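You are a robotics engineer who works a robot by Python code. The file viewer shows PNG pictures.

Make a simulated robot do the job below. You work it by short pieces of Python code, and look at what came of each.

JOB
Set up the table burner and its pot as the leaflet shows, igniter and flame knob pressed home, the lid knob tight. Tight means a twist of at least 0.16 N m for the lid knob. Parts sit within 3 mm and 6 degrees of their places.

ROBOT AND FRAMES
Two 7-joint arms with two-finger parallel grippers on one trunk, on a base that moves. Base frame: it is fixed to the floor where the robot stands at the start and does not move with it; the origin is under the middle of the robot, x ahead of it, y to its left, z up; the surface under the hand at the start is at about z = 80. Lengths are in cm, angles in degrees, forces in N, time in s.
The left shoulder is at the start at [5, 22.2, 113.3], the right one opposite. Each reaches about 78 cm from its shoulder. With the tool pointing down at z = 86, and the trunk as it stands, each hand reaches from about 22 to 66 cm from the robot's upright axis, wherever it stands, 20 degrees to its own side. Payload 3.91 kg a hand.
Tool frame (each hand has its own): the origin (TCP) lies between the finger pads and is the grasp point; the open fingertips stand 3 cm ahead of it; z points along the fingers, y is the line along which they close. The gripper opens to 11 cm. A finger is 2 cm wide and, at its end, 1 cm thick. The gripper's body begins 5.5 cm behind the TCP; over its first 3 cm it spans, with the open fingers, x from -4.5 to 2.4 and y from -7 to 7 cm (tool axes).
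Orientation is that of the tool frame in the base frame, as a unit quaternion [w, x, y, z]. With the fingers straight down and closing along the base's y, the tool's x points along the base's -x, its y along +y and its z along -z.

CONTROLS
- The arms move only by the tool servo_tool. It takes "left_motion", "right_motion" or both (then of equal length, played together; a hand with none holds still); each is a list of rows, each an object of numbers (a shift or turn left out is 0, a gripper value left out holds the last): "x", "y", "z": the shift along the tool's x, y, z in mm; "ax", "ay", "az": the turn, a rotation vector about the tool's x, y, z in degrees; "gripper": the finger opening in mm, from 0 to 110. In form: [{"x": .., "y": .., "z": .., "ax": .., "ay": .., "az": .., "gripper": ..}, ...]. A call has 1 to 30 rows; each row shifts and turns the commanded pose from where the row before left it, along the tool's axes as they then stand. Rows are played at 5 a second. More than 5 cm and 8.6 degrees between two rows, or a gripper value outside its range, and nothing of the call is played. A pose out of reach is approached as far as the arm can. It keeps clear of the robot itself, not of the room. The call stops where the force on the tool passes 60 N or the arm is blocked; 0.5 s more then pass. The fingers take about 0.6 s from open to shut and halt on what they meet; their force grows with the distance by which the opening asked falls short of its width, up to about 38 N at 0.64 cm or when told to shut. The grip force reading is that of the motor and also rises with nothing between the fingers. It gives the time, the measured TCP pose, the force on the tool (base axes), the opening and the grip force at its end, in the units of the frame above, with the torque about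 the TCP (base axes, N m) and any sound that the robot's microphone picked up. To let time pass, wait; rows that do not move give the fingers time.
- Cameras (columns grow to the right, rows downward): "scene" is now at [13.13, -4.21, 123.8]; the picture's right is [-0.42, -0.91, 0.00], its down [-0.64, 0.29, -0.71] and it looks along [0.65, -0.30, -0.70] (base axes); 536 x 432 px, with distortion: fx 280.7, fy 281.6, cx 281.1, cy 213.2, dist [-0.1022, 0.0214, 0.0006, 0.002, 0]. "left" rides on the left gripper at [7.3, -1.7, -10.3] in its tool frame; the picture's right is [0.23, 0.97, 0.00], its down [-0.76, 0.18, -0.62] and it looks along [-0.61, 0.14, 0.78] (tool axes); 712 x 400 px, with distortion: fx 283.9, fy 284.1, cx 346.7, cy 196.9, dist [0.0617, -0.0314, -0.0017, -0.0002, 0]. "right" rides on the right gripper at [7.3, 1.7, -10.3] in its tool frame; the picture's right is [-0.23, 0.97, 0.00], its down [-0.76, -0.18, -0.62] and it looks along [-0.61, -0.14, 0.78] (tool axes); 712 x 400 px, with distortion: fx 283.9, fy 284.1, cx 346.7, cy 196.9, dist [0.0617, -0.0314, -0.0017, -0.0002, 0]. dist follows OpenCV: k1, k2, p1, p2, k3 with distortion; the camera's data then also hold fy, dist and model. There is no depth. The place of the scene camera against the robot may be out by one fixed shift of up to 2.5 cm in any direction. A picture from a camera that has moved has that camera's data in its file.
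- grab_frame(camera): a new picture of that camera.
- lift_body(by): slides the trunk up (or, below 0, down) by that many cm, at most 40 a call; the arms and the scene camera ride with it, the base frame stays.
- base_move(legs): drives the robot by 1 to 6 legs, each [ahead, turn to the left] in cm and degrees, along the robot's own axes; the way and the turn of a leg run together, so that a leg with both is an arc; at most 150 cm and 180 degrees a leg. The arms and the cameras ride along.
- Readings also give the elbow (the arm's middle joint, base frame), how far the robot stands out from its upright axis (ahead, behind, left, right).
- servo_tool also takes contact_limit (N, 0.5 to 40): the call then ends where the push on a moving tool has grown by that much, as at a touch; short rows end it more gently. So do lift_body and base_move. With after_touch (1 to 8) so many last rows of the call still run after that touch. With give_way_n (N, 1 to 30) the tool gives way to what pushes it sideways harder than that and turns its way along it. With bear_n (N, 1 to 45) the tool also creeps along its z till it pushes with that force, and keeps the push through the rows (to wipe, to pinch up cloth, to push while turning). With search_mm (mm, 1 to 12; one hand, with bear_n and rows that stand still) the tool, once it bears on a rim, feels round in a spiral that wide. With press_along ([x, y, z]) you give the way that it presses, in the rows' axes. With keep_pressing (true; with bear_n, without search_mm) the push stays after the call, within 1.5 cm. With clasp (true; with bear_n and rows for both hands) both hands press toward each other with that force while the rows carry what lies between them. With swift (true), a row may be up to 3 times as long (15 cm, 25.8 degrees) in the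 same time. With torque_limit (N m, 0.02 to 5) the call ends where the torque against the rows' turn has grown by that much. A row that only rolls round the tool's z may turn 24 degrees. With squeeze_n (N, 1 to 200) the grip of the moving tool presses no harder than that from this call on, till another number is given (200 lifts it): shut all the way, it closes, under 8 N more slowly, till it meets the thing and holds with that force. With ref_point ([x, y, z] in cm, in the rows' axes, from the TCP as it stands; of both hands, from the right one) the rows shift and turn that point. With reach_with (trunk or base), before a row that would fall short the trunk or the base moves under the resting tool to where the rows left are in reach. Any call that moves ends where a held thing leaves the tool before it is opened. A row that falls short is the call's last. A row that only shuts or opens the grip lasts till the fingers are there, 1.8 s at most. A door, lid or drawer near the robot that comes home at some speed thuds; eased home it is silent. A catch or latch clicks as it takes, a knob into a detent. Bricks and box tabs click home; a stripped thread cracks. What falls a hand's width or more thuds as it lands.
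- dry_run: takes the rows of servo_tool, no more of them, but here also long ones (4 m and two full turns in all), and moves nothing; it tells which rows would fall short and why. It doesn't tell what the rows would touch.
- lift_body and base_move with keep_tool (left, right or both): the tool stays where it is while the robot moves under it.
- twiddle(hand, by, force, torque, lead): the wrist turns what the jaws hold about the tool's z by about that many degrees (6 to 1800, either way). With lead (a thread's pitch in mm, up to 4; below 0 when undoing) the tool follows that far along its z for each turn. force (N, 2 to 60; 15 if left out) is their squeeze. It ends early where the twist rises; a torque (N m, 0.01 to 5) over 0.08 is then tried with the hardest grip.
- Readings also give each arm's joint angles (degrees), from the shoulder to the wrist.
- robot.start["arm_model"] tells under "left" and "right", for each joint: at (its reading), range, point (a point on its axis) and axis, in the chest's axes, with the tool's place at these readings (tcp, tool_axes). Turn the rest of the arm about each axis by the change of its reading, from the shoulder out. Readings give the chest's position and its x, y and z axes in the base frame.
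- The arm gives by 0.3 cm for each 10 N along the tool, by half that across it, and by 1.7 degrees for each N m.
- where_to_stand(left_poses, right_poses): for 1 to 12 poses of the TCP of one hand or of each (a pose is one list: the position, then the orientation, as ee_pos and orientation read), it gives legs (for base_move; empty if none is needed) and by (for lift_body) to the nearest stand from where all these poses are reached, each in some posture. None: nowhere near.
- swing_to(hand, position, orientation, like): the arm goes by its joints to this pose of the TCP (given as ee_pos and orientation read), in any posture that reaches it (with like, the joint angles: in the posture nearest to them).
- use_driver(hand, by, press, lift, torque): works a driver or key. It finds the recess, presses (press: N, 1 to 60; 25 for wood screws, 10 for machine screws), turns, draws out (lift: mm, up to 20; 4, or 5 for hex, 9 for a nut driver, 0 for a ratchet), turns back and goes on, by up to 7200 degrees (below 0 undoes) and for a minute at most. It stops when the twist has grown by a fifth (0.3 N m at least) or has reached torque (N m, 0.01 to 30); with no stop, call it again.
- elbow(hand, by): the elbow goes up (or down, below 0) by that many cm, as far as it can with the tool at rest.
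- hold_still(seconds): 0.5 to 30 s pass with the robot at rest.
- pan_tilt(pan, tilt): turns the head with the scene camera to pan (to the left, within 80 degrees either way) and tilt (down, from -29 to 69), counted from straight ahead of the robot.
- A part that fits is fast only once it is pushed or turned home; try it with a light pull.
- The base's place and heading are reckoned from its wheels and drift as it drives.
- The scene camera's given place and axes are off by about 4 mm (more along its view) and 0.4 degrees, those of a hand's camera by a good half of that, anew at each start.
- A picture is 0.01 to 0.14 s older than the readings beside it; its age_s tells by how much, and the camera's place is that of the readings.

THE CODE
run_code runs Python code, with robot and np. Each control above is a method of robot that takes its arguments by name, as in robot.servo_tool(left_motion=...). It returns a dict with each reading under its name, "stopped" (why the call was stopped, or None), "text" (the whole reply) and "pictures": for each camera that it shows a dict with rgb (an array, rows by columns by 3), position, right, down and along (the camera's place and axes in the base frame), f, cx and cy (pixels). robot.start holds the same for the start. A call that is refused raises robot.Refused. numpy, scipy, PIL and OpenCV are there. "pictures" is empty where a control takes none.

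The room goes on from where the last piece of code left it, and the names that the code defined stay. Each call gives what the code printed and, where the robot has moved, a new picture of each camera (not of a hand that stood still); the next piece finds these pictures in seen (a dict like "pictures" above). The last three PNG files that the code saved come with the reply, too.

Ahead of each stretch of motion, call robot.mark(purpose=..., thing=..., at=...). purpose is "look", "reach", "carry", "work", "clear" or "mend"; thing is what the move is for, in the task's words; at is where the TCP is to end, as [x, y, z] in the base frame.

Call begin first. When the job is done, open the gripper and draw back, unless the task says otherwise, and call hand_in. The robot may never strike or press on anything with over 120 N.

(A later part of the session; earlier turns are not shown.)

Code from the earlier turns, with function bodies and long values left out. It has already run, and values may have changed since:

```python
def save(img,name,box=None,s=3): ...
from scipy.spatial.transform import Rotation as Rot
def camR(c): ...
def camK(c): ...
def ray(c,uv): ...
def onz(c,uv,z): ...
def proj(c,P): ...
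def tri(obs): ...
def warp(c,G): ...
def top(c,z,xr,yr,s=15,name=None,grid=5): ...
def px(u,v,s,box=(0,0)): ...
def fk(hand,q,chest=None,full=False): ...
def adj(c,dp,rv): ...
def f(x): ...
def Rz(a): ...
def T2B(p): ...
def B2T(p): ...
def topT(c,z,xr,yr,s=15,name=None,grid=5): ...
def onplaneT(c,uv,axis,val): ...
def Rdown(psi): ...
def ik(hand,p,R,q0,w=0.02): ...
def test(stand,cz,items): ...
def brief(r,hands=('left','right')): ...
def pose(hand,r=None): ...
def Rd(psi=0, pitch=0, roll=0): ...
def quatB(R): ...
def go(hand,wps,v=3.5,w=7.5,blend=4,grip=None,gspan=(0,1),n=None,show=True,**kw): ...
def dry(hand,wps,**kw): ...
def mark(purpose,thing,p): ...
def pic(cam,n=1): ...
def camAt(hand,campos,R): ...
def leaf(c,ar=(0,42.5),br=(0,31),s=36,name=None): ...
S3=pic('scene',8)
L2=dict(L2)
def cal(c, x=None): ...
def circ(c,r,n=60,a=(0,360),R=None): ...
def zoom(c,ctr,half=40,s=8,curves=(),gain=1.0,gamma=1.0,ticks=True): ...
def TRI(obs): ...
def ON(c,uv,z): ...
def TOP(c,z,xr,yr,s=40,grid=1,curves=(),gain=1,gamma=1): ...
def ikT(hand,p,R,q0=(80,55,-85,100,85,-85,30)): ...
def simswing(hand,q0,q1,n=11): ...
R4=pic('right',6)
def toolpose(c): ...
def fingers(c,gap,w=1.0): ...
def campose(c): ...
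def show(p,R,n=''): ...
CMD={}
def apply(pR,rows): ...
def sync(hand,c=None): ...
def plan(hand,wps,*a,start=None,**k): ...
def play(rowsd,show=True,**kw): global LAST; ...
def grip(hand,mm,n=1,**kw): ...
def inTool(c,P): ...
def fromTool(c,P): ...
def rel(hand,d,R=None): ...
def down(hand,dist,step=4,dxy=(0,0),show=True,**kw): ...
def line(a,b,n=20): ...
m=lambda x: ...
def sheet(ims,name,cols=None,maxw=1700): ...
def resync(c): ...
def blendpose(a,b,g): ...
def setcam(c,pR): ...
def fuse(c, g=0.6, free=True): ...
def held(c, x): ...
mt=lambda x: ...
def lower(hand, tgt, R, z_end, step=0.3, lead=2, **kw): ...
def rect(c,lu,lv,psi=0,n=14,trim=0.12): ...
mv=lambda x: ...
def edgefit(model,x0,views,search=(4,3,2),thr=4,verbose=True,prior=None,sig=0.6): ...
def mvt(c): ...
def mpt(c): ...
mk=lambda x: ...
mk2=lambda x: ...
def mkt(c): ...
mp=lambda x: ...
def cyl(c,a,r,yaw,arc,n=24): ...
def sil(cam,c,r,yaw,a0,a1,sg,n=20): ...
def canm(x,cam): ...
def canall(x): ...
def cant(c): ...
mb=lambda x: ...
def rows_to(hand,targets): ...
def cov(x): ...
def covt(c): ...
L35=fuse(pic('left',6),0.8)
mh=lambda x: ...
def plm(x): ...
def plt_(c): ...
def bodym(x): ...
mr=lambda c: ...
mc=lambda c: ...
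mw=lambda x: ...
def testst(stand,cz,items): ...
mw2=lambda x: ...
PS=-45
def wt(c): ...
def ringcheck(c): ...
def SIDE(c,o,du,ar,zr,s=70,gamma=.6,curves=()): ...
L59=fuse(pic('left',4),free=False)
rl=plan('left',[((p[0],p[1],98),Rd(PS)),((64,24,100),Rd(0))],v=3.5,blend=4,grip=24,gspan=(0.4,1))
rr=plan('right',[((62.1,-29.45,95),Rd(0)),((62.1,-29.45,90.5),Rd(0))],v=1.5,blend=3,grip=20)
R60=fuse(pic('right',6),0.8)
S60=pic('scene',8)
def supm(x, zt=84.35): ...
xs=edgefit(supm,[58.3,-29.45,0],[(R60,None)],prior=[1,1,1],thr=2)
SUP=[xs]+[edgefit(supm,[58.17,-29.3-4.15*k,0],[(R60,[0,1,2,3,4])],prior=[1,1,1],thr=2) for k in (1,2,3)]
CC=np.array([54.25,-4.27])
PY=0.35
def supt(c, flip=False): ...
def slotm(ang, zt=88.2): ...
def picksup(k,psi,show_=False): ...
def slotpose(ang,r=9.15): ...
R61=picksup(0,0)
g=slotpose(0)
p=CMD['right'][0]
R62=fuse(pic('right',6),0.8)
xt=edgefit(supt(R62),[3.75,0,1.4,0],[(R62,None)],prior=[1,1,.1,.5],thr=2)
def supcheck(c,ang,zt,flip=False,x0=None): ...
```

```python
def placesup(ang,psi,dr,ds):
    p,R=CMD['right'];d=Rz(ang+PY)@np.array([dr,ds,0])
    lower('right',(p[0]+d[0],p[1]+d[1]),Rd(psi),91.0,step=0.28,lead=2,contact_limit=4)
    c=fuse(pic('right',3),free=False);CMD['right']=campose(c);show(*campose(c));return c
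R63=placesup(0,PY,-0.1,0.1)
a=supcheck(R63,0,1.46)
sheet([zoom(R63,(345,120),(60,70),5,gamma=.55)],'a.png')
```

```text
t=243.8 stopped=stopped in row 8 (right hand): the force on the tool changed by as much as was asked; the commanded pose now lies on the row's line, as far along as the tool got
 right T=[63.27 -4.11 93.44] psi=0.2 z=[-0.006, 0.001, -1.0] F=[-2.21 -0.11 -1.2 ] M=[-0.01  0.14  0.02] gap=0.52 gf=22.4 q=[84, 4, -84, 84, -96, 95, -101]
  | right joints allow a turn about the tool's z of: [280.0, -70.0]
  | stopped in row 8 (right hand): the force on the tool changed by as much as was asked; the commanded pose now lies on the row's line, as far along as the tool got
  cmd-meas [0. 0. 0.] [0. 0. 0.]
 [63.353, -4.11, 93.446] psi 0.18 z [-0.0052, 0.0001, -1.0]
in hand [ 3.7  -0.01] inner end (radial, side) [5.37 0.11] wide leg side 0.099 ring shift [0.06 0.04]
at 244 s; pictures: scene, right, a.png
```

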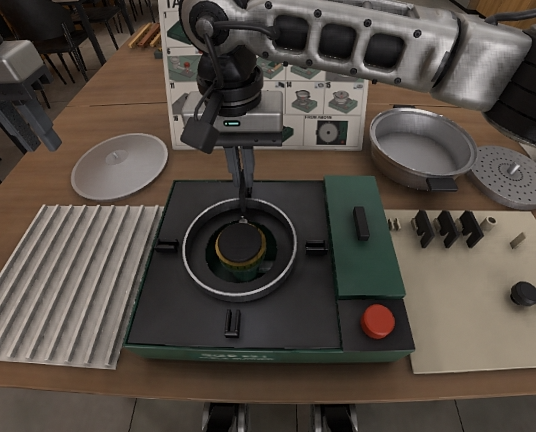

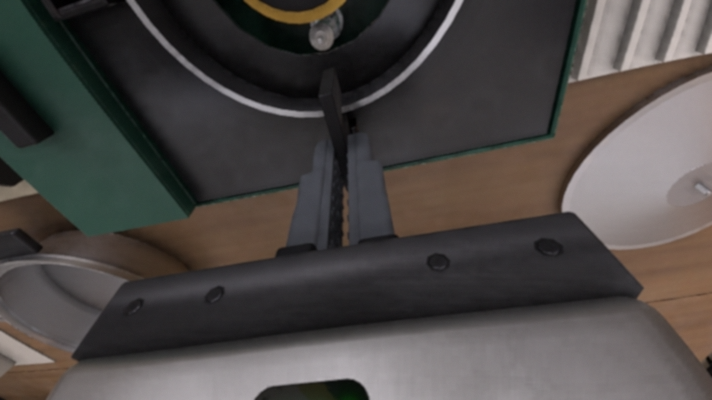

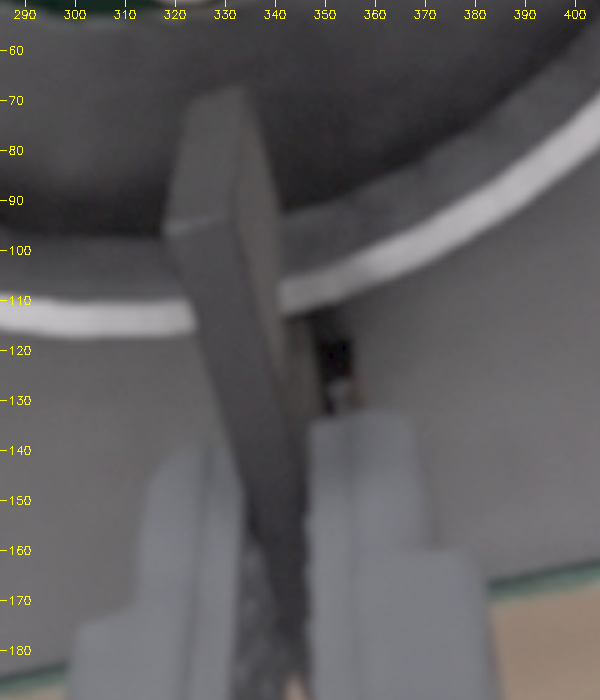

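```python
def placesup(ang,psi,dr,ds,lead=2,step=0.28,cl=4):
    p,R=CMD['right'];d=Rz(ang+PY)@np.array([dr,ds,0])
    lower('right',(p[0]+d[0],p[1]+d[1]),Rd(psi) if psi is not None else None,91.0,step=step,lead=lead,contact_limit=cl)
    c=fuse(pic('right',3),free=False);CMD['right']=campose(c);show(*campose(c));return c
R64=placesup(0,None,-0.13,0.0,lead=1,step=0.22,cl=5)
a=supcheck(R64,0,1.46)
sheet([zoom(R64,(345,120),(60,70),5,gamma=.55)],'a.png')
```

```text
t=246.1 stopped=stopped in row 9 (right hand): the force on the tool changed by as much as was asked; the commanded pose now lies on the row's line, as far along as the tool got
 right T=[63.37 -4.25 92.12] psi=0.1 z=[-0.0, 0.002, -1.0] F=[-0.8   0.12 -0.2 ] M=[0.01 0.03 0.02] gap=0.52 gf=22.5 q=[83, 4, -85, 84, -97, 94, -101]
  | right joints allow a turn about the tool's z of: [280.0, -70.0]
  | stopped in row 9 (right hand): the force on the tool changed by as much as was asked; the commanded pose now lies on the row's line, as far along as the tool got
  cmd-meas [0. 0. 0.] [0. 0. 0.]
 [63.321, -4.167, 92.124] psi 0.12 z [-0.0012, 0.0006, -1.0]
in hand [ 3.62 -0.04] inner end (radial, side) [5.44 0.03] wide leg side 0.011 ring shift [0.01 0.02]
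at 246 s; pictures: scene, right, a.png
```

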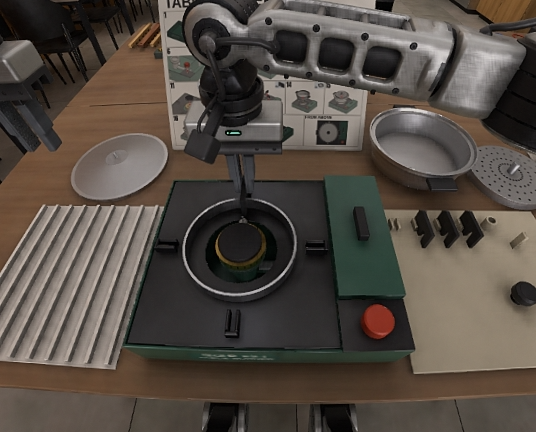

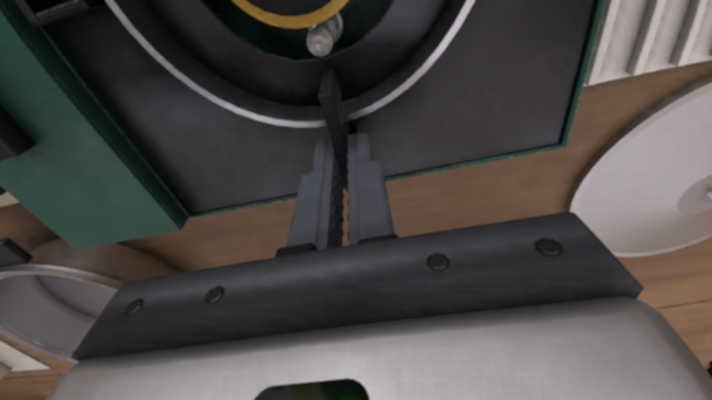

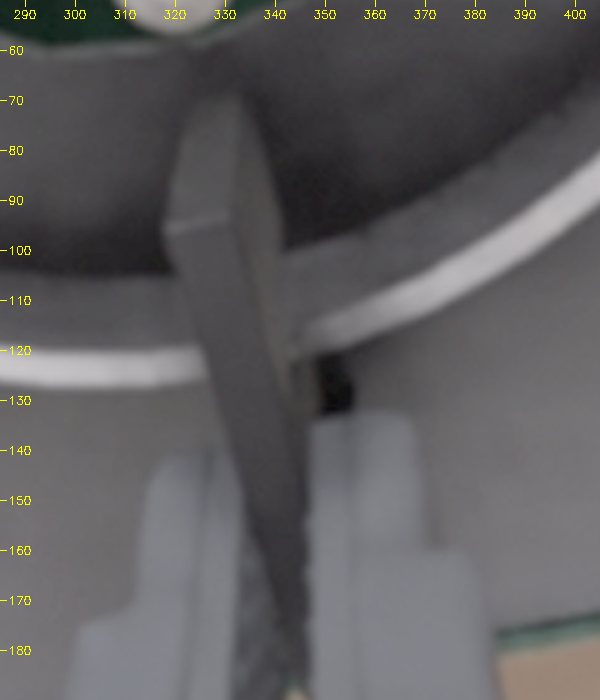

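```python
def release_sup():
    p=CMD['right'][0];mark('clear','pot support',(p[0],p[1],97))
    play({'right':[{'gripper':18},{'x':0}]},show=False)
release_sup()
u,v,_=SUP[1];g=(u+3.75,v);mark('reach','pot support',(*g,85.8))
p=CMD['right'][0]
go('right',[((p[0],p[1],97.5),None),((*g,97.5),Rd(0)),((*g,89.5),Rd(0))],blend=3.5,v=3.5,grip=20,gspan=(0.5,1))
R65=fuse(pic('right',4),0.8);S65=pic('scene',8)
SUP[1]=edgefit(supm,SUP[1],[(R65,None)],prior=[1,1,1],thr=2)
R66=picksup(1,0);show(*campose(R66))
g=slotpose(-90,9.07);mark('carry','pot support',(*g,91.9))
p=CMD['right'][0]
go('right',[((p[0],p[1],95.5),None),((58,-24,98),Rd(-45)),((*g,98),Rd(-90+PY)),((*g,94.7),Rd(-90+PY))],blend=3,v=3.5)
R67=fuse(pic('right',6),0.8);S67=pic('scene',8);show(*campose(R67))
a=supcheck(R67,-90,1.42)
sheet([zoom(R67,(345,120),(60,70),6,supt(R67)([*a[0],1.42,0])+slotm(-90)([0,0]),gamma=.55),zoom(S65,(243,215),(45,52),8,gamma=.55)],'a.png')
```

```text
t=249.8 stopped=None
 right T=[ 62.02 -33.52  89.46] psi=0.2 z=[0.004, 0.001, -1.0] F=[-0.27  0.43 -0.4 ] M=[ 0.01  0.03 -0.01] gap=2.01 gf=0.1 q=[74, 58, -80, 113, -99, 90, -125]
  | right joints allow a turn about the tool's z of: [300.0, -40.0]
  cmd-meas [-0.1   0.    0.04] [-0.04  0.23 -0.21]
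[58.328, -33.541, 0.284] [(14, 0.21), (14, 0.19), (5, 0.25), (5, 1.13), (10, 1.64), (14, 0.22)]
t=253.2 stopped=None
 right T=[ 62.01 -33.42  85.68] psi=0.2 z=[-0.004, -0.003, -1.0] F=[ 0.39 -0.17 -0.7 ] M=[ 0.02 -0.    0.  ] gap=0.52 gf=23.8 q=[70, 57, -82, 111, -103, 86, -126]
  | right joints allow a turn about the tool's z of: [300.0, -40.0]
  cmd-meas [ 0.07 -0.12  0.07] [ 0.16 -0.2  -0.21]
 [62.013, -33.473, 85.754] psi 0.12 z [-0.0036, -0.001, -1.0]
t=257.2 stopped=None
 right T=[ 54.23 -13.5   94.7 ] psi=-89.9 z=[0.0, 0.0, -1.0] F=[-0.6  -0.66 -1.4 ] M=[-0.01 -0.01 -0.02] gap=0.53 gf=23.3 q=[83, 24, -82, 118, -93, 98, 4]
  | right joints allow a turn about the tool's z of: [170.0, -170.0]
  cmd-meas [ 0.08  0.16 -0.  ] [0.   0.   0.24]
 [54.276, -13.481, 94.679] psi -89.80 z [0.0004, 0.0003, -1.0]
in hand [3.9  0.03] inner end (radial, side) [5.31 0.01] wide leg side -0.002 ring shift [-0.07 -0.02]
at 257 s; pictures: scene, right, a.png
```

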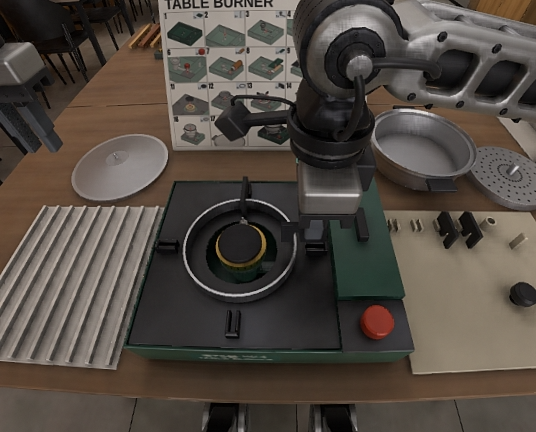

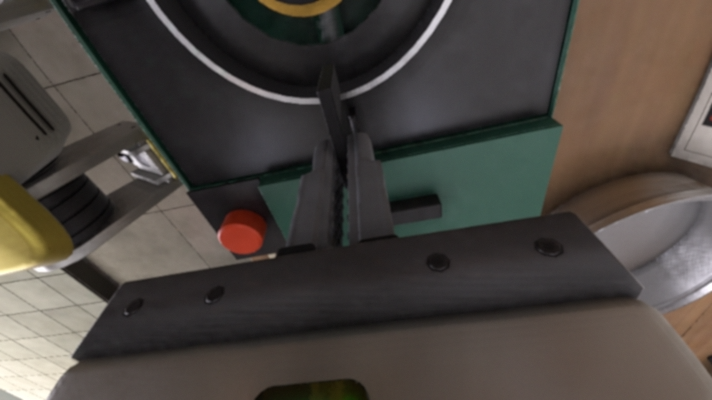

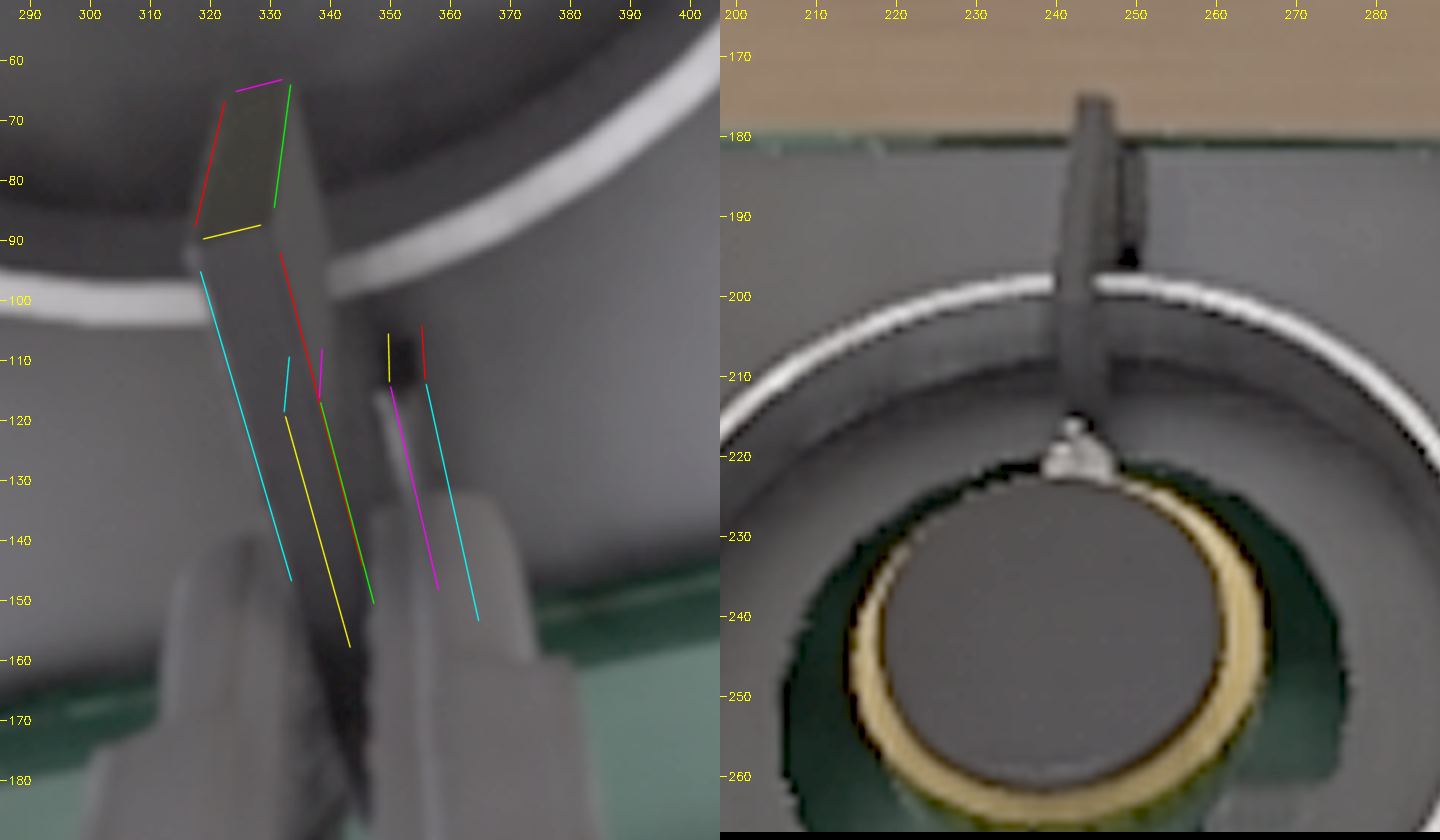

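```python
R68=placesup(-90,-90+PY,-0.04,-0.02,cl=5)
a=supcheck(R68,-90,1.42,x0=a[0])
sheet([zoom(R68,(345,120),(60,70),5,gamma=.55)],'a.png')
```

```text
t=260.2 stopped=stopped in row 12 (right hand): the force on the tool changed by as much as was asked; the commanded pose now lies on the row's line, as far along as the tool got
 right T=[ 54.26 -13.28  92.18] psi=-89.9 z=[0.0, 0.0, -1.0] F=[ 0.54 -0.    0.1 ] M=[0.   0.02 0.  ] gap=0.53 gf=24.0 q=[80, 24, -84, 118, -97, 96, 4]
  | right joints allow a turn about the tool's z of: [170.0, -170.0]
  | stopped in row 12 (right hand): the force on the tool changed by as much as was asked; the commanded pose now lies on the row's line, as far along as the tool got
  cmd-meas [0. 0. 0.] [0. 0. 0.]
 [54.308, -13.272, 92.091] psi -89.81 z [0.0004, 0.0012, -1.0]
in hand [ 3.89 -0.04] inner end (radial, side) [ 5.1  -0.02] wide leg side -0.032 ring shift [-0.14  0.04]
at 260 s; pictures: scene, right, a.png
```

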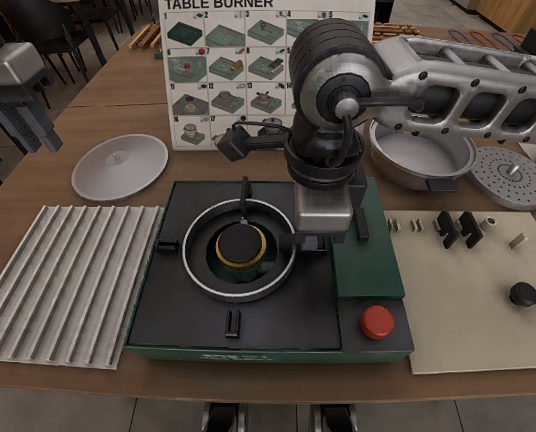

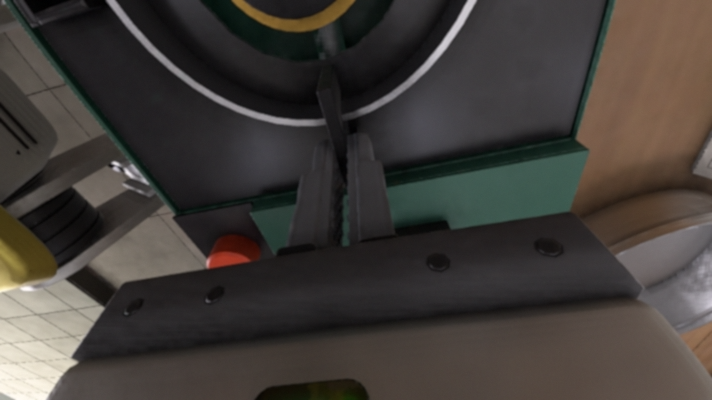

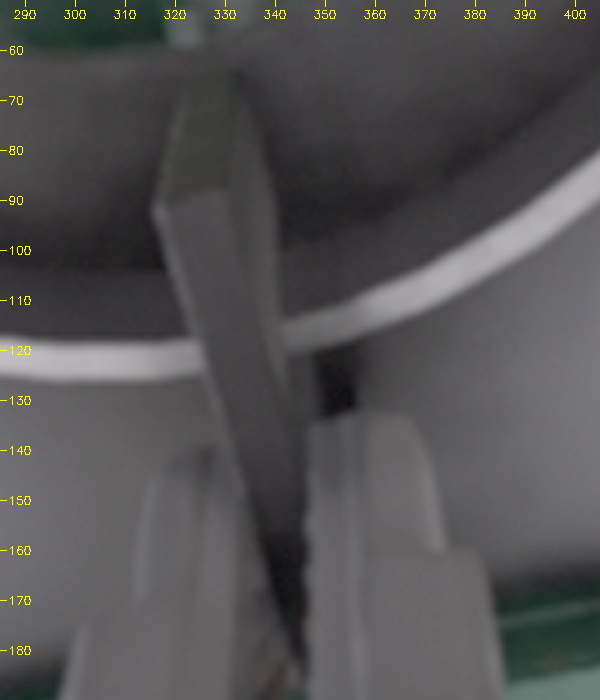

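```python
def homesup(ang,dist=0.4,cl=2.5):
    p,R=CMD['right'];d=Rz(ang+PY)@np.array([1,0,0.])
    n=int(round(dist/0.08))
    play({'right':rows_to('right',[(p+d*dist*(i+1)/n,R) for i in range(n)])+[{'x':0}]},contact_limit=cl)
    c=fuse(pic('right',3),free=False);CMD['right']=campose(c);show(*campose(c));return c
R69=homesup(-90)
a=supcheck(R69,-90,1.42,x0=a[0])
```

```text
t=261.7 stopped=None
 right T=[ 54.23 -13.63  92.18] psi=-89.9 z=[-0.001, 0.003, -1.0] F=[ 0.63  1.96 -0.4 ] M=[ 0.11 -0.02  0.02] gap=0.53 gf=23.6 q=[80, 25, -84, 119, -97, 96, 3]
  | right joints allow a turn about the tool's z of: [170.0, -170.0]
  cmd-meas [ 0.08 -0.04 -0.09] [-0.09 -0.06  0.08]
 [54.26, -13.657, 92.116] psi -89.77 z [0.0, 0.0032, -1.0]
in hand [3.93 0.04] inner end (radial, side) [ 5.44 -0.  ] wide leg side -0.012 ring shift [-0.02  0.05]
at 262 s; pictures: scene
```

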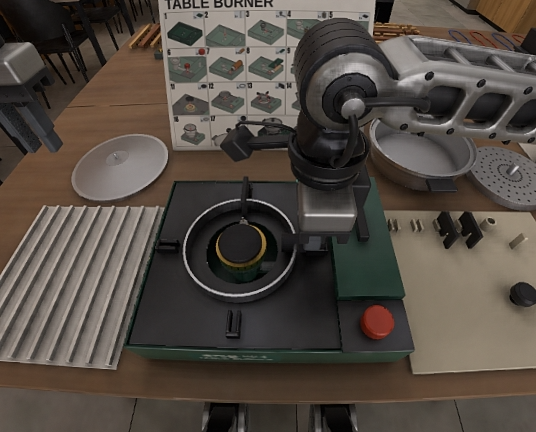

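```python
play({'right':[{'x':0.5}]},show=False)
release_sup()
u,v,_=SUP[2];g=(u+3.75,v);mark('reach','pot support',(*g,85.8))
p=CMD['right'][0]
go('right',[((p[0],p[1],96),None),((58,-26,97.5),Rd(-45)),((*g,97),Rd(0)),((*g,89.5),Rd(0))],blend=3.5,v=3.5,grip=20,gspan=(0.5,1))
R70=fuse(pic('right',4),0.8);S70=pic('scene',8)
x=edgefit(supm,SUP[2],[(R70,[0,1,2,3,5])],prior=[1,1,1],thr=2);SUP[2]=np.array([58.19,x[1],0])
R71=picksup(2,0);show(*campose(R71))
g=slotpose(180,9.05);mark('carry','pot support',(*g,92))
p=CMD['right'][0]
wps=[((p[0],p[1],95),None),((58,-30,98.5),Rd(-35)),((49,-12,98.5),Rd(-140)),((*g,98),Rd(-180+PY)),((*g,94.7),Rd(-180+PY))]
rows=plan('right',wps,v=3.5,w=8.3,blend=2.5);print(len(rows),robot.dry_run(right_motion=rows[:30])['text'])
```

```text
t=266.6 stopped=None
 right T=[ 61.89 -37.95  89.63] psi=-0.0 z=[-0.002, -0.002, -1.0] F=[-0.7   0.15 -0.1 ] M=[ 0.03 -0.02  0.02] gap=2.02 gf=0.0 q=[73, 64, -78, 111, -98, 90, -133]
  | right joints allow a turn about the tool's z of: [300.0, -40.0]
  cmd-meas [ 0.05  0.22 -0.13] [ 0.14 -0.09  0.02]
[58.263, -37.817, 0.35] [(13, 0.27), (14, 0.11), (5, 0.34), (5, 1.12), (14, 0.09)]
t=269.4 stopped=None
 right T=[ 61.93 -37.77  85.68] psi=-0.0 z=[0.0, -0.002, -1.0] F=[0.65 0.25 0.  ] M=[ 0.04  0.01 -0.04] gap=0.56 gf=16.5 q=[70, 63, -82, 110, -102, 84, -133]
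  | right joints allow a turn about the tool's z of: [300.0, -40.0]
  cmd-meas [ 0.01 -0.04  0.07] [0.11 0.02 0.02]
 [61.975, -37.732, 85.703] psi -0.00 z [0.0002, -0.0012, -1.0]
27 every row is in reach
at 269 s; pictures: scene, right
```

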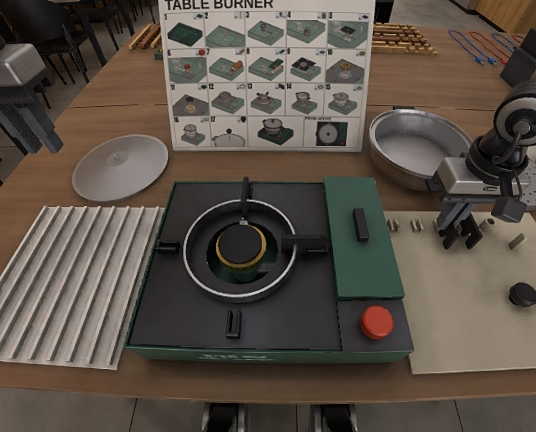

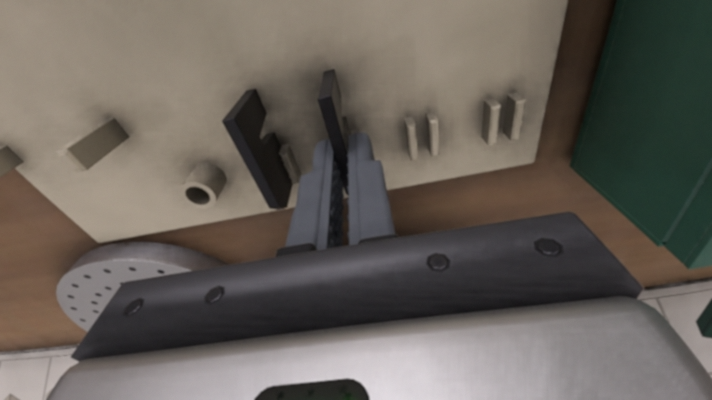

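```python
play({'right':rows})
R72=fuse(pic('right',6),0.8);S72=pic('scene',8);show(*campose(R72))
a=supcheck(R72,180,1.36)
sheet([zoom(R72,(345,120),(60,70),6,supt(R72)([*a[0],1.36,0])+slotm(180)([0,0]),gamma=.55),zoom(R72,(345,120),(60,70),6,gamma=.55)],'a.png')
```

```text
t=275.2 stopped=None
 right T=[45.21 -4.43 94.64] psi=-179.6 z=[0.004, 0.003, -1.0] F=[-0.02  0.32 -1.7 ] M=[ 0.   -0.03 -0.01] gap=0.57 gf=23.2 q=[90, 2, -88, 119, -90, 92, 116]
  | right joints allow a turn about the tool's z of: [50.0, -280.0]
  cmd-meas [-0.01  0.11  0.06] [-0.16  0.2  -0.09]
 [45.249, -4.326, 94.638] psi -179.60 z [0.0037, 0.0025, -1.0]
in hand [ 3.62 -0.02] inner end (radial, side) [ 5.37 -0.03] wide leg side -0.032 ring shift [-0.06 -0.08]
at 275 s; pictures: scene, right, a.png
```

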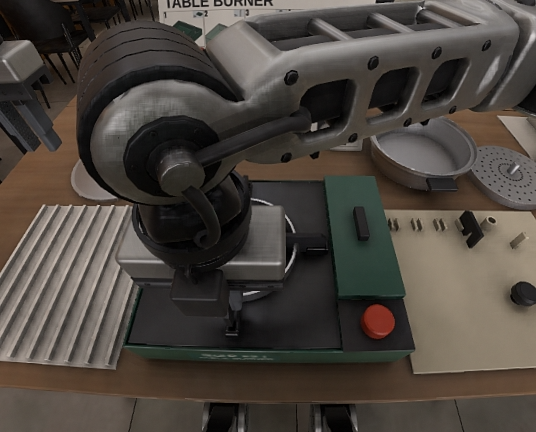

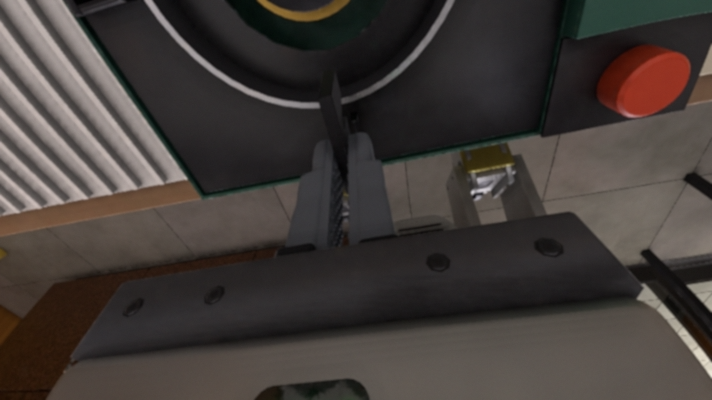

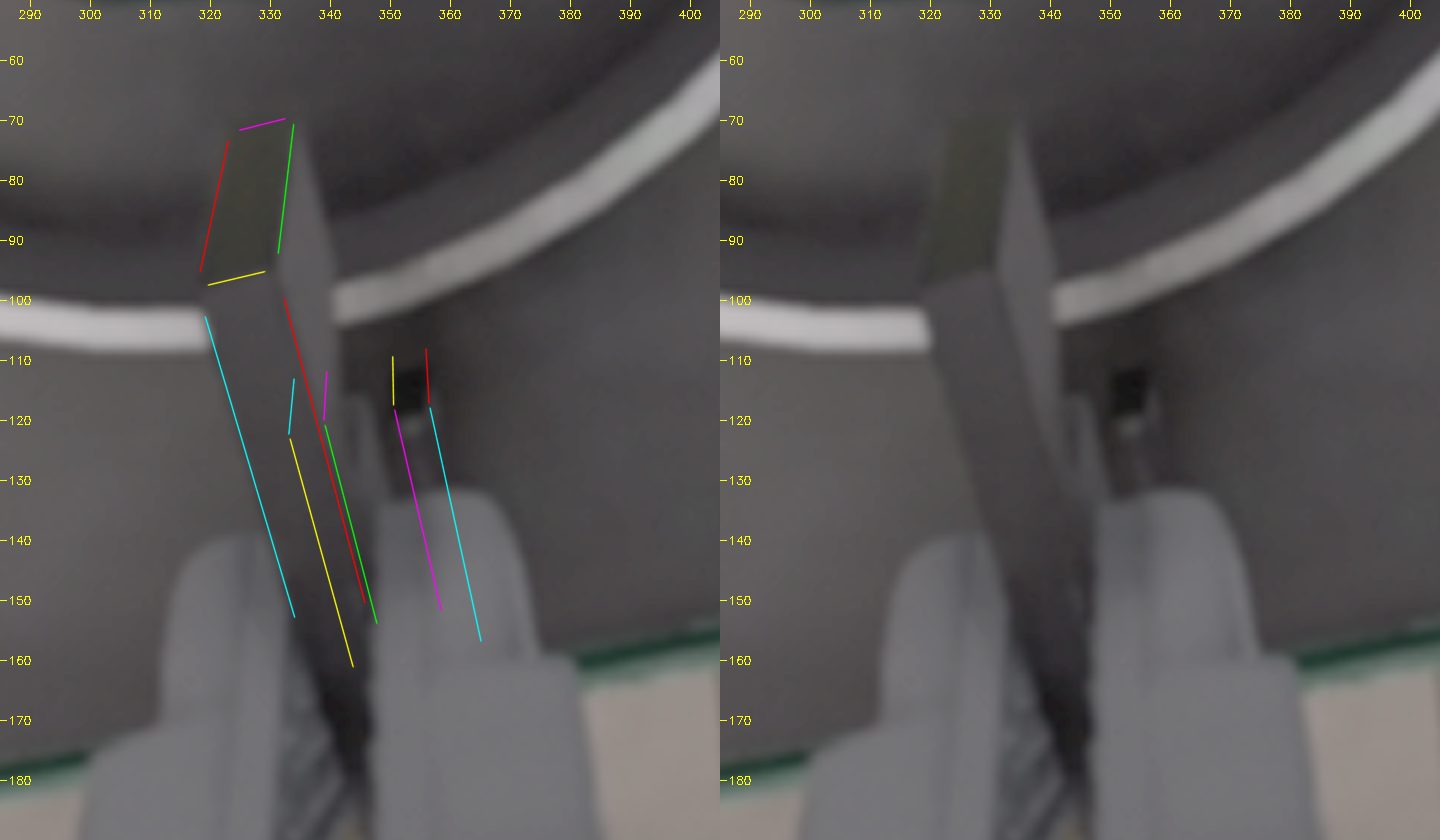

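```python
R73=placesup(180,-180+PY,-0.1,0.0,cl=5)
a=supcheck(R73,180,1.36,x0=a[0])
sheet([zoom(R73,(345,120),(60,70),5,gamma=.55)],'a.png')
```

```text
t=278.3 stopped=stopped in row 13 (right hand): the force on the tool changed by as much as was asked; the commanded pose now lies on the row's line, as far along as the tool got
 right T=[45.25 -4.32 91.91] psi=-179.7 z=[-0.002, -0.002, -1.0] F=[ 0.63  0.03 -0.6 ] M=[-0.   -0.04  0.01] gap=0.57 gf=23.8 q=[87, 2, -92, 118, -94, 90, 116]
  | right joints allow a turn about the tool's z of: [50.0, -280.0]
  | stopped in row 13 (right hand): the force on the tool changed by as much as was asked; the commanded pose now lies on the row's line, as far along as the tool got
  cmd-meas [0. 0. 0.] [0. 0. 0.]
 [45.334, -4.306, 91.867] psi -179.61 z [-0.0006, -0.0021, -1.0]
in hand [ 3.62 -0.01] inner end (radial, side) [ 5.3  -0.02] wide leg side -0.019 ring shift [-0.06 -0.07]
at 278 s; pictures: scene, right, a.png
```

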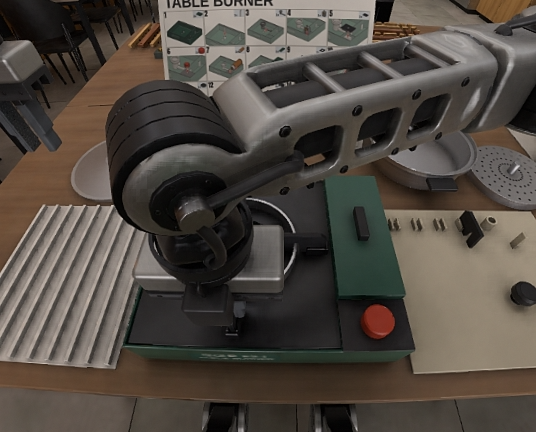

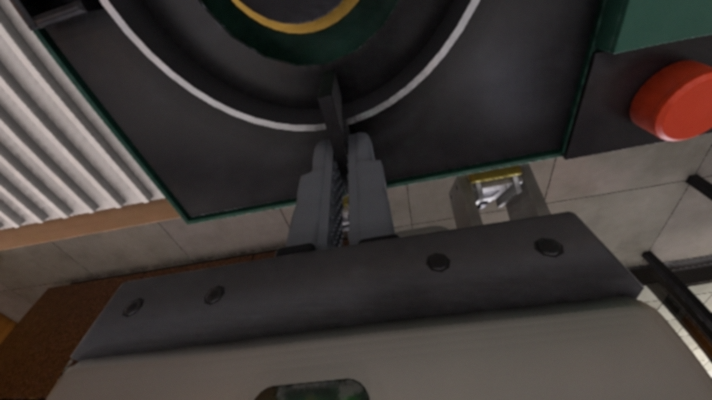

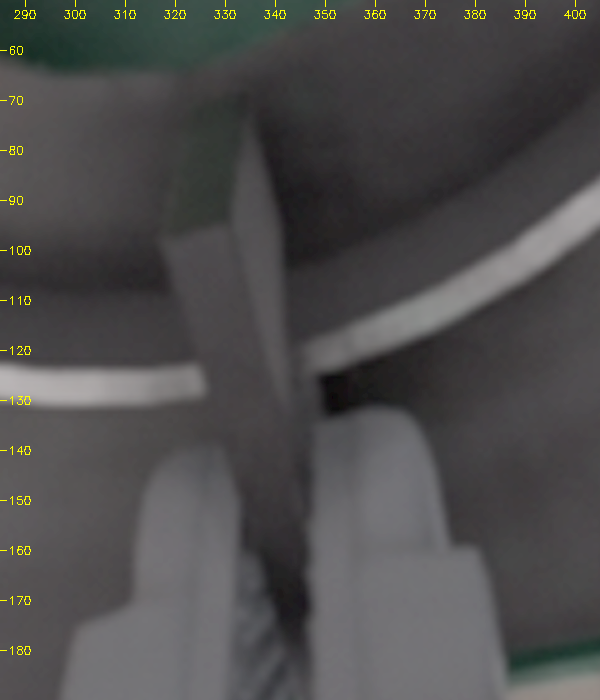

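```python
release_sup()
u,v=58.19,-41.97;g=(u+3.75,v);mark('reach','pot support',(*g,85.8))
p=CMD['right'][0]
go('right',[((p[0],p[1],97.5),None),((*g,97.5),Rd(-180)),((*g,89.5),Rd(-180))],blend=3.5,v=4,grip=20,gspan=(0.5,1))
R74=fuse(pic('right',4),0.8);S74=pic('scene',8)
def supm2(x,zt=84.35):
    Rr=Rz(x[2]);o=np.array([x[0],x[1],zt]);f=lambda a,b,n=14:line(o+Rr@np.array(a),o+Rr@np.array(b),n)
    return [f((.2,.28,0),(4.7,.28,0)),f((.2,-.28,0),(4.7,-.28,0)),f((0,.2,0),(0,-.2,0),5),f((5.66,.2,-3.63),(5.66,-.2,-3.63),5),f((5.66,.28,-.9),(5.66,.28,-2.6)),f((5.66,-.28,-.9),(5.66,-.28,-2.6))]
x=edgefit(supm2,[u,v,0],[(R74,None)],prior=[.3,1,1],thr=2)
sheet([zoom(R74,(345,125),(60,70),6,supm2(x),gamma=.55),zoom(S74,(243,255),(90,90),4.5,gamma=.55)],'a.png')
```

```text
t=282.7 stopped=None
 right T=[ 61.77 -42.11  89.5 ] psi=-179.9 z=[0.001, -0.006, -1.0] F=[-0.31  0.52  0.1 ] M=[-0.01 -0.    0.01] gap=1.95 gf=0.1 q=[79, 70, -86, 110, -96, 86, 40]
  | right joints allow a turn about the tool's z of: [130.0, -210.0]
  cmd-meas [ 0.17  0.14 -0.  ] [ 0.34  0.06 -0.09]
[58.522, -41.864, 0.064] [(14, 0.09), (14, 0.12), (5, 0.95), (5, 0.17), (14, 0.12), (9, 0.29)]
at 283 s; pictures: scene, right, a.png
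```

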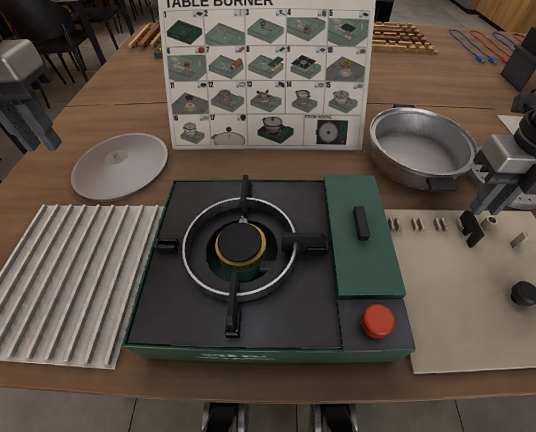

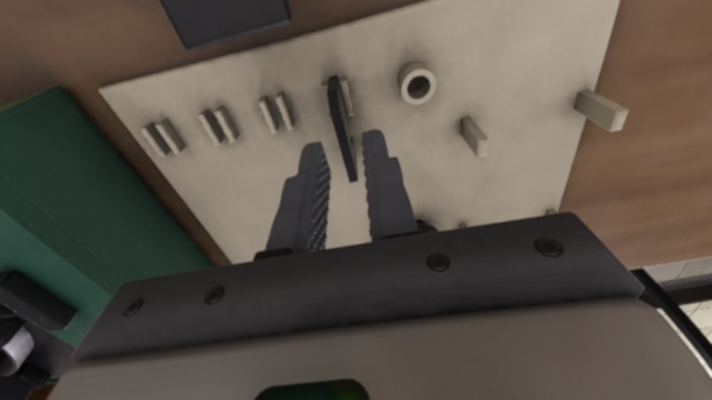

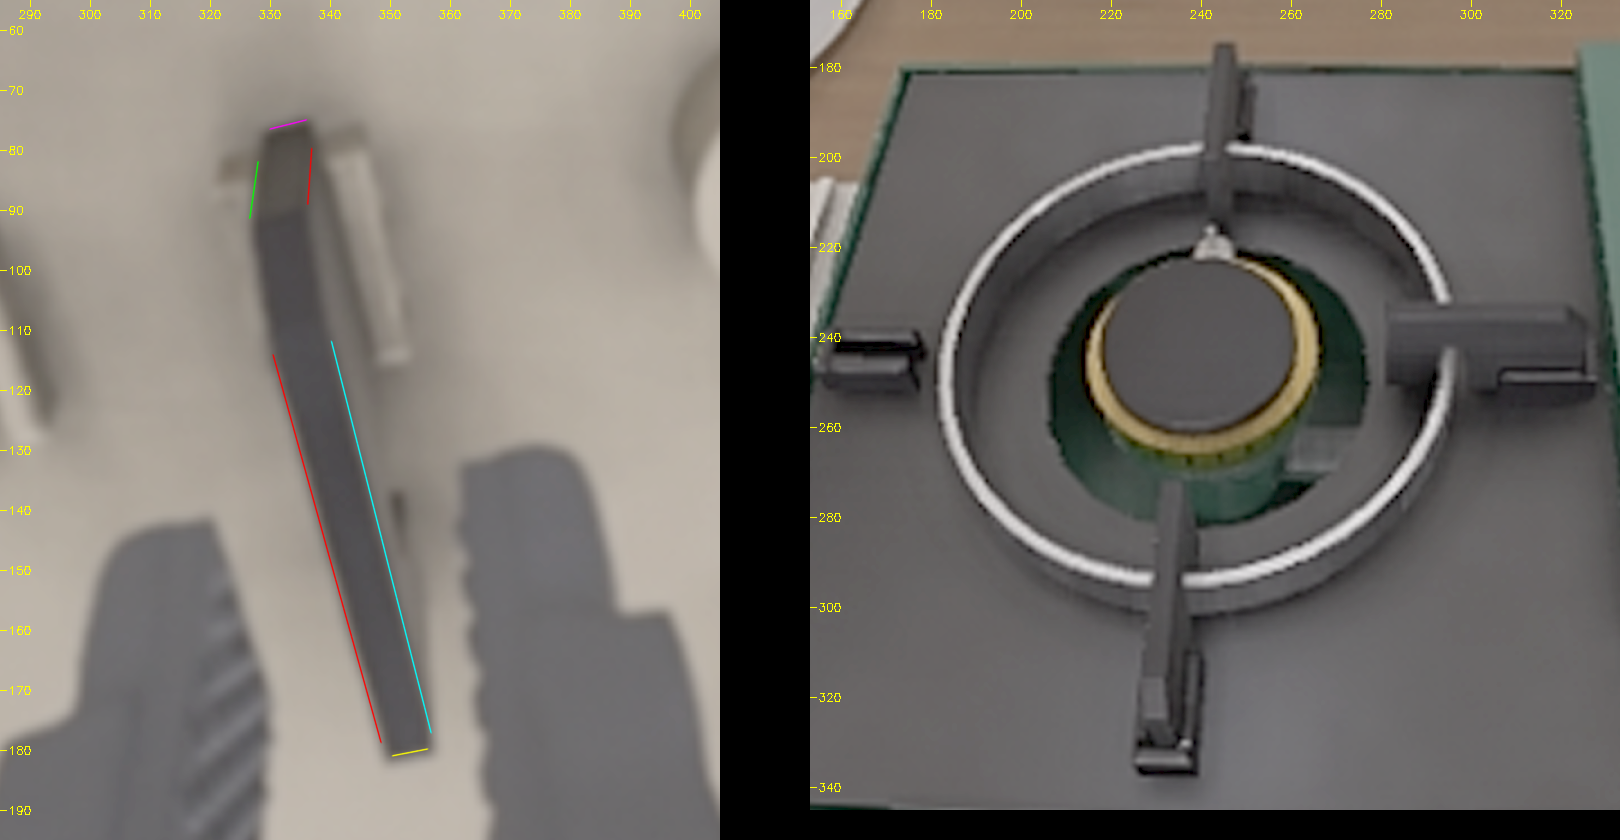

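```python
SUP[3]=np.array([58.35,-41.88,0])
R75=picksup(3,-180);show(*campose(R75))
g=slotpose(90,9.0);mark('carry','pot support',(*g,92))
p=CMD['right'][0]
go('right',[((p[0],p[1],98.5),None),((*g,98.5),Rd(-90+PY)),((*g,94.7),Rd(-90+PY))],blend=3,v=3.8)
R76=fuse(pic('right',6),0.8);S76=pic('scene',8);show(*campose(R76))
zt=campose(R75)[0][2]-84.35
mo=lambda x:[fromTool(R76,line(a,b,n)) for a,b,n in [((x[0],x[1]-.2,zt+3.63),(x[0],x[1]+.2,zt+3.63),5),((x[0],x[1]+.28,zt+.9),(x[0],x[1]+.28,zt+3.4),12),((x[0],x[1]-.28,zt+.9),(x[0],x[1]-.28,zt+3.4),12),((x[0],x[1]-.2,zt+.75),(x[0],x[1]+.2,zt+.75),5)]]
xo=edgefit(mo,[2.0,0],[(R76,None)],prior=[1,1],thr=2);oe=fromTool(R76,[*xo,zt+3.63]);print('outer end',oe,oe[:2]-CC)
endw=lambda x:[line((CC[0]+x[1]-.7,CC[1]+x[0],88.2),(CC[0]+x[1]+.7,CC[1]+x[0],88.2),8),line((CC[0]+x[1]+.74,CC[1]+x[0],88.2),(CC[0]+x[1]+.74,CC[1]+x[0]-2,88.2),10),line((CC[0]+x[1]-.74,CC[1]+x[0],88.2),(CC[0]+x[1]-.74,CC[1]+x[0]-2,88.2),10)]
sheet([zoom(R76,(345,110),(60,70),6,mo(xo)+endw([11.5,-0.07]),gamma=.55),zoom(R76,(345,110),(60,70),6,gamma=.55)],'a.png')
rg=edgefit(lambda y:[circ([y[0],y[1],88.87],7.33+d,80) for d in (.17,-.17)],CC,[(R76,None)],search=(3,1.5,1),prior=[1,1])
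```

```text
t=285.5 stopped=None
 right T=[ 62.03 -41.9   85.82] psi=179.6 z=[0.001, 0.004, -1.0] F=[0.26 0.42 0.2 ] M=[-0.02 -0.02  0.01] gap=0.53 gf=26.7 q=[75, 68, -87, 107, -98, 81, 40]
  | right joints allow a turn about the tool's z of: [130.0, -210.0]
  cmd-meas [ 0.07  0.02 -0.07] [-0.25  0.07  0.38]
 [62.099, -41.919, 85.757] psi 179.70 z [0.0011, 0.0034, -1.0]
t=289.7 stopped=None
 right T=[54.04  4.85 94.86] psi=-89.6 z=[-0.002, 0.004, -1.0] F=[ 0.19  0.07 -1.  ] M=[ 0.02 -0.   -0.01] gap=0.53 gf=23.4 q=[88, -11, -87, 84, -92, 93, 6]
  | right joints allow a turn about the tool's z of: [170.0, -170.0]
  cmd-meas [ 0.16 -0.12 -0.16] [-0.22 -0.12 -0.01]
 [54.167, 4.831, 94.812] psi -89.61 z [-0.0027, 0.0029, -1.0]
[1.973, 0.026] [(4, 0.79), (11, 0.49), (12, 0.15), (5, 0.14)]
outer end [54.17  6.82 89.78] [-0.08 11.09]
[54.231, -4.081] [(41, 0.25), (37, 0.21)]
at 290 s; pictures: scene, right, a.png
```

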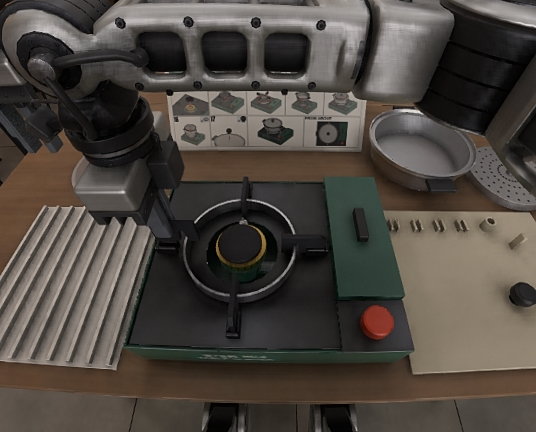

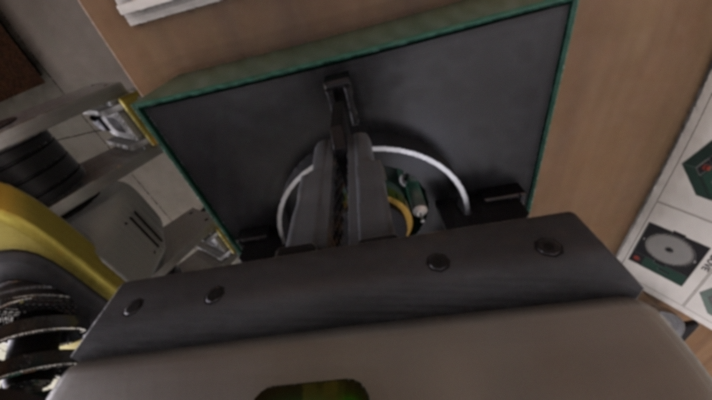

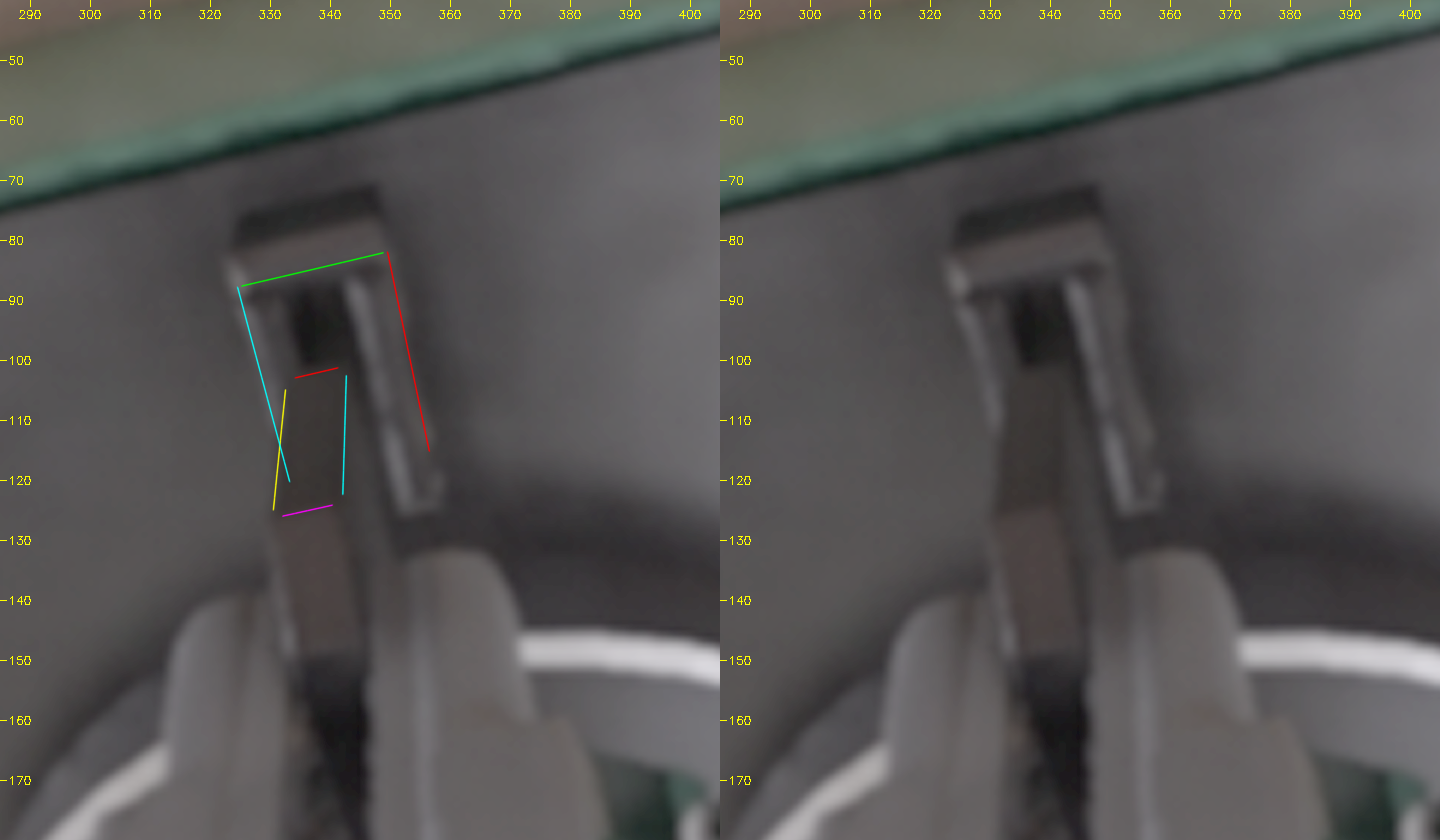

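```python
R77=placesup(90,-90+PY,0.17,0.0,cl=5)
sheet([zoom(R77,(345,125),(60,70),5,gamma=.55)],'a.png')
```

```text
t=292.6 stopped=stopped in row 12 (right hand): the force on the tool changed by as much as was asked; the commanded pose now lies on the row's line, as far along as the tool got
 right T=[54.29  4.95 92.09] psi=-89.6 z=[-0.003, 0.002, -1.0] F=[-0.04 -0.45 -0.1 ] M=[-0.    0.01 -0.02] gap=0.53 gf=22.7 q=[85, -11, -90, 84, -94, 91, 5]
  | right joints allow a turn about the tool's z of: [170.0, -170.0]
  | stopped in row 12 (right hand): the force on the tool changed by as much as was asked; the commanded pose now lies on the row's line, as far along as the tool got
  cmd-meas [0. 0. 0.] [0. 0. 0.]
 [54.254, 4.94, 92.065] psi -89.65 z [-0.0033, 0.0015, -1.0]
at 293 s; pictures: scene, right, a.png
```

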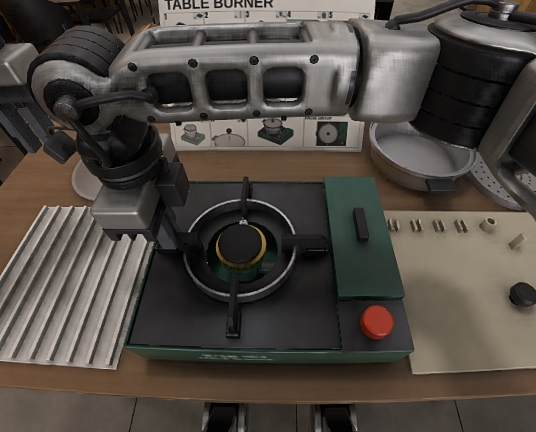

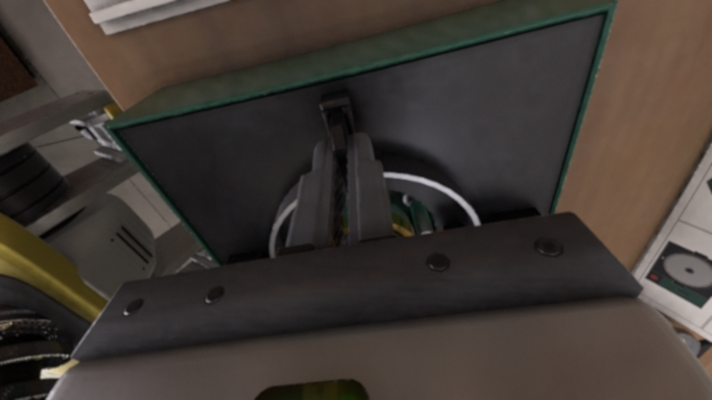

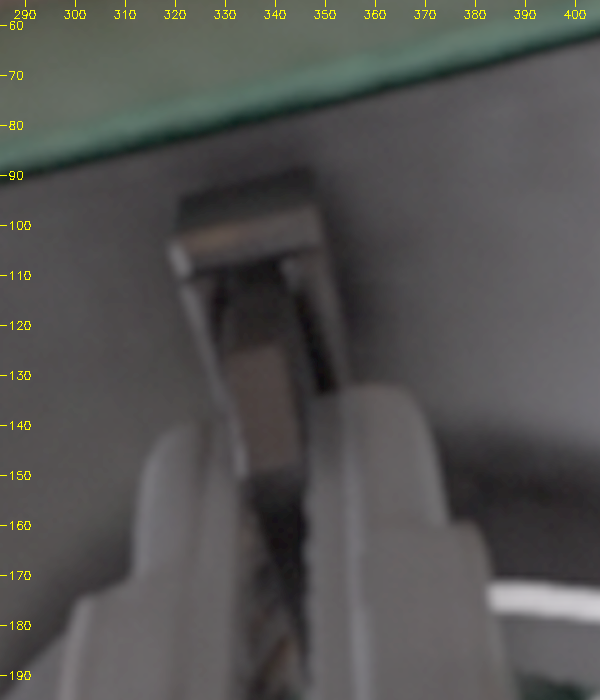

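```python
sheet([zoom(S74,(425,152),(70,50),6,gamma=.8),zoom(L2,(90,180),(84,60),5,gamma=.8),zoom(R67,(640,245),(84,75),4,gamma=.8),zoom(L35,(75,225),(84,60),5,gamma=.8)],'a.png',2)
p0=ON(S74,(422,140),87);print(p0)
xp=edgefit(lambda x:[circ(x[:3],x[3],120)],[80.5,-38.5,87,10.8],[(S74,None),(S3,None),(L2,None),(R4,None),(L35,None),(R62,None)],search=(6,4,2))
```

```text
[ 78.52 -36.87  87.  ]
[80.383, -37.745, 86.437, 10.652] [(118, 0.27), (120, 0.38), (68, 1.2), (46, 0.8), (73, 0.87), (50, 0.74)]
at 293 s; pictures: a.png
```

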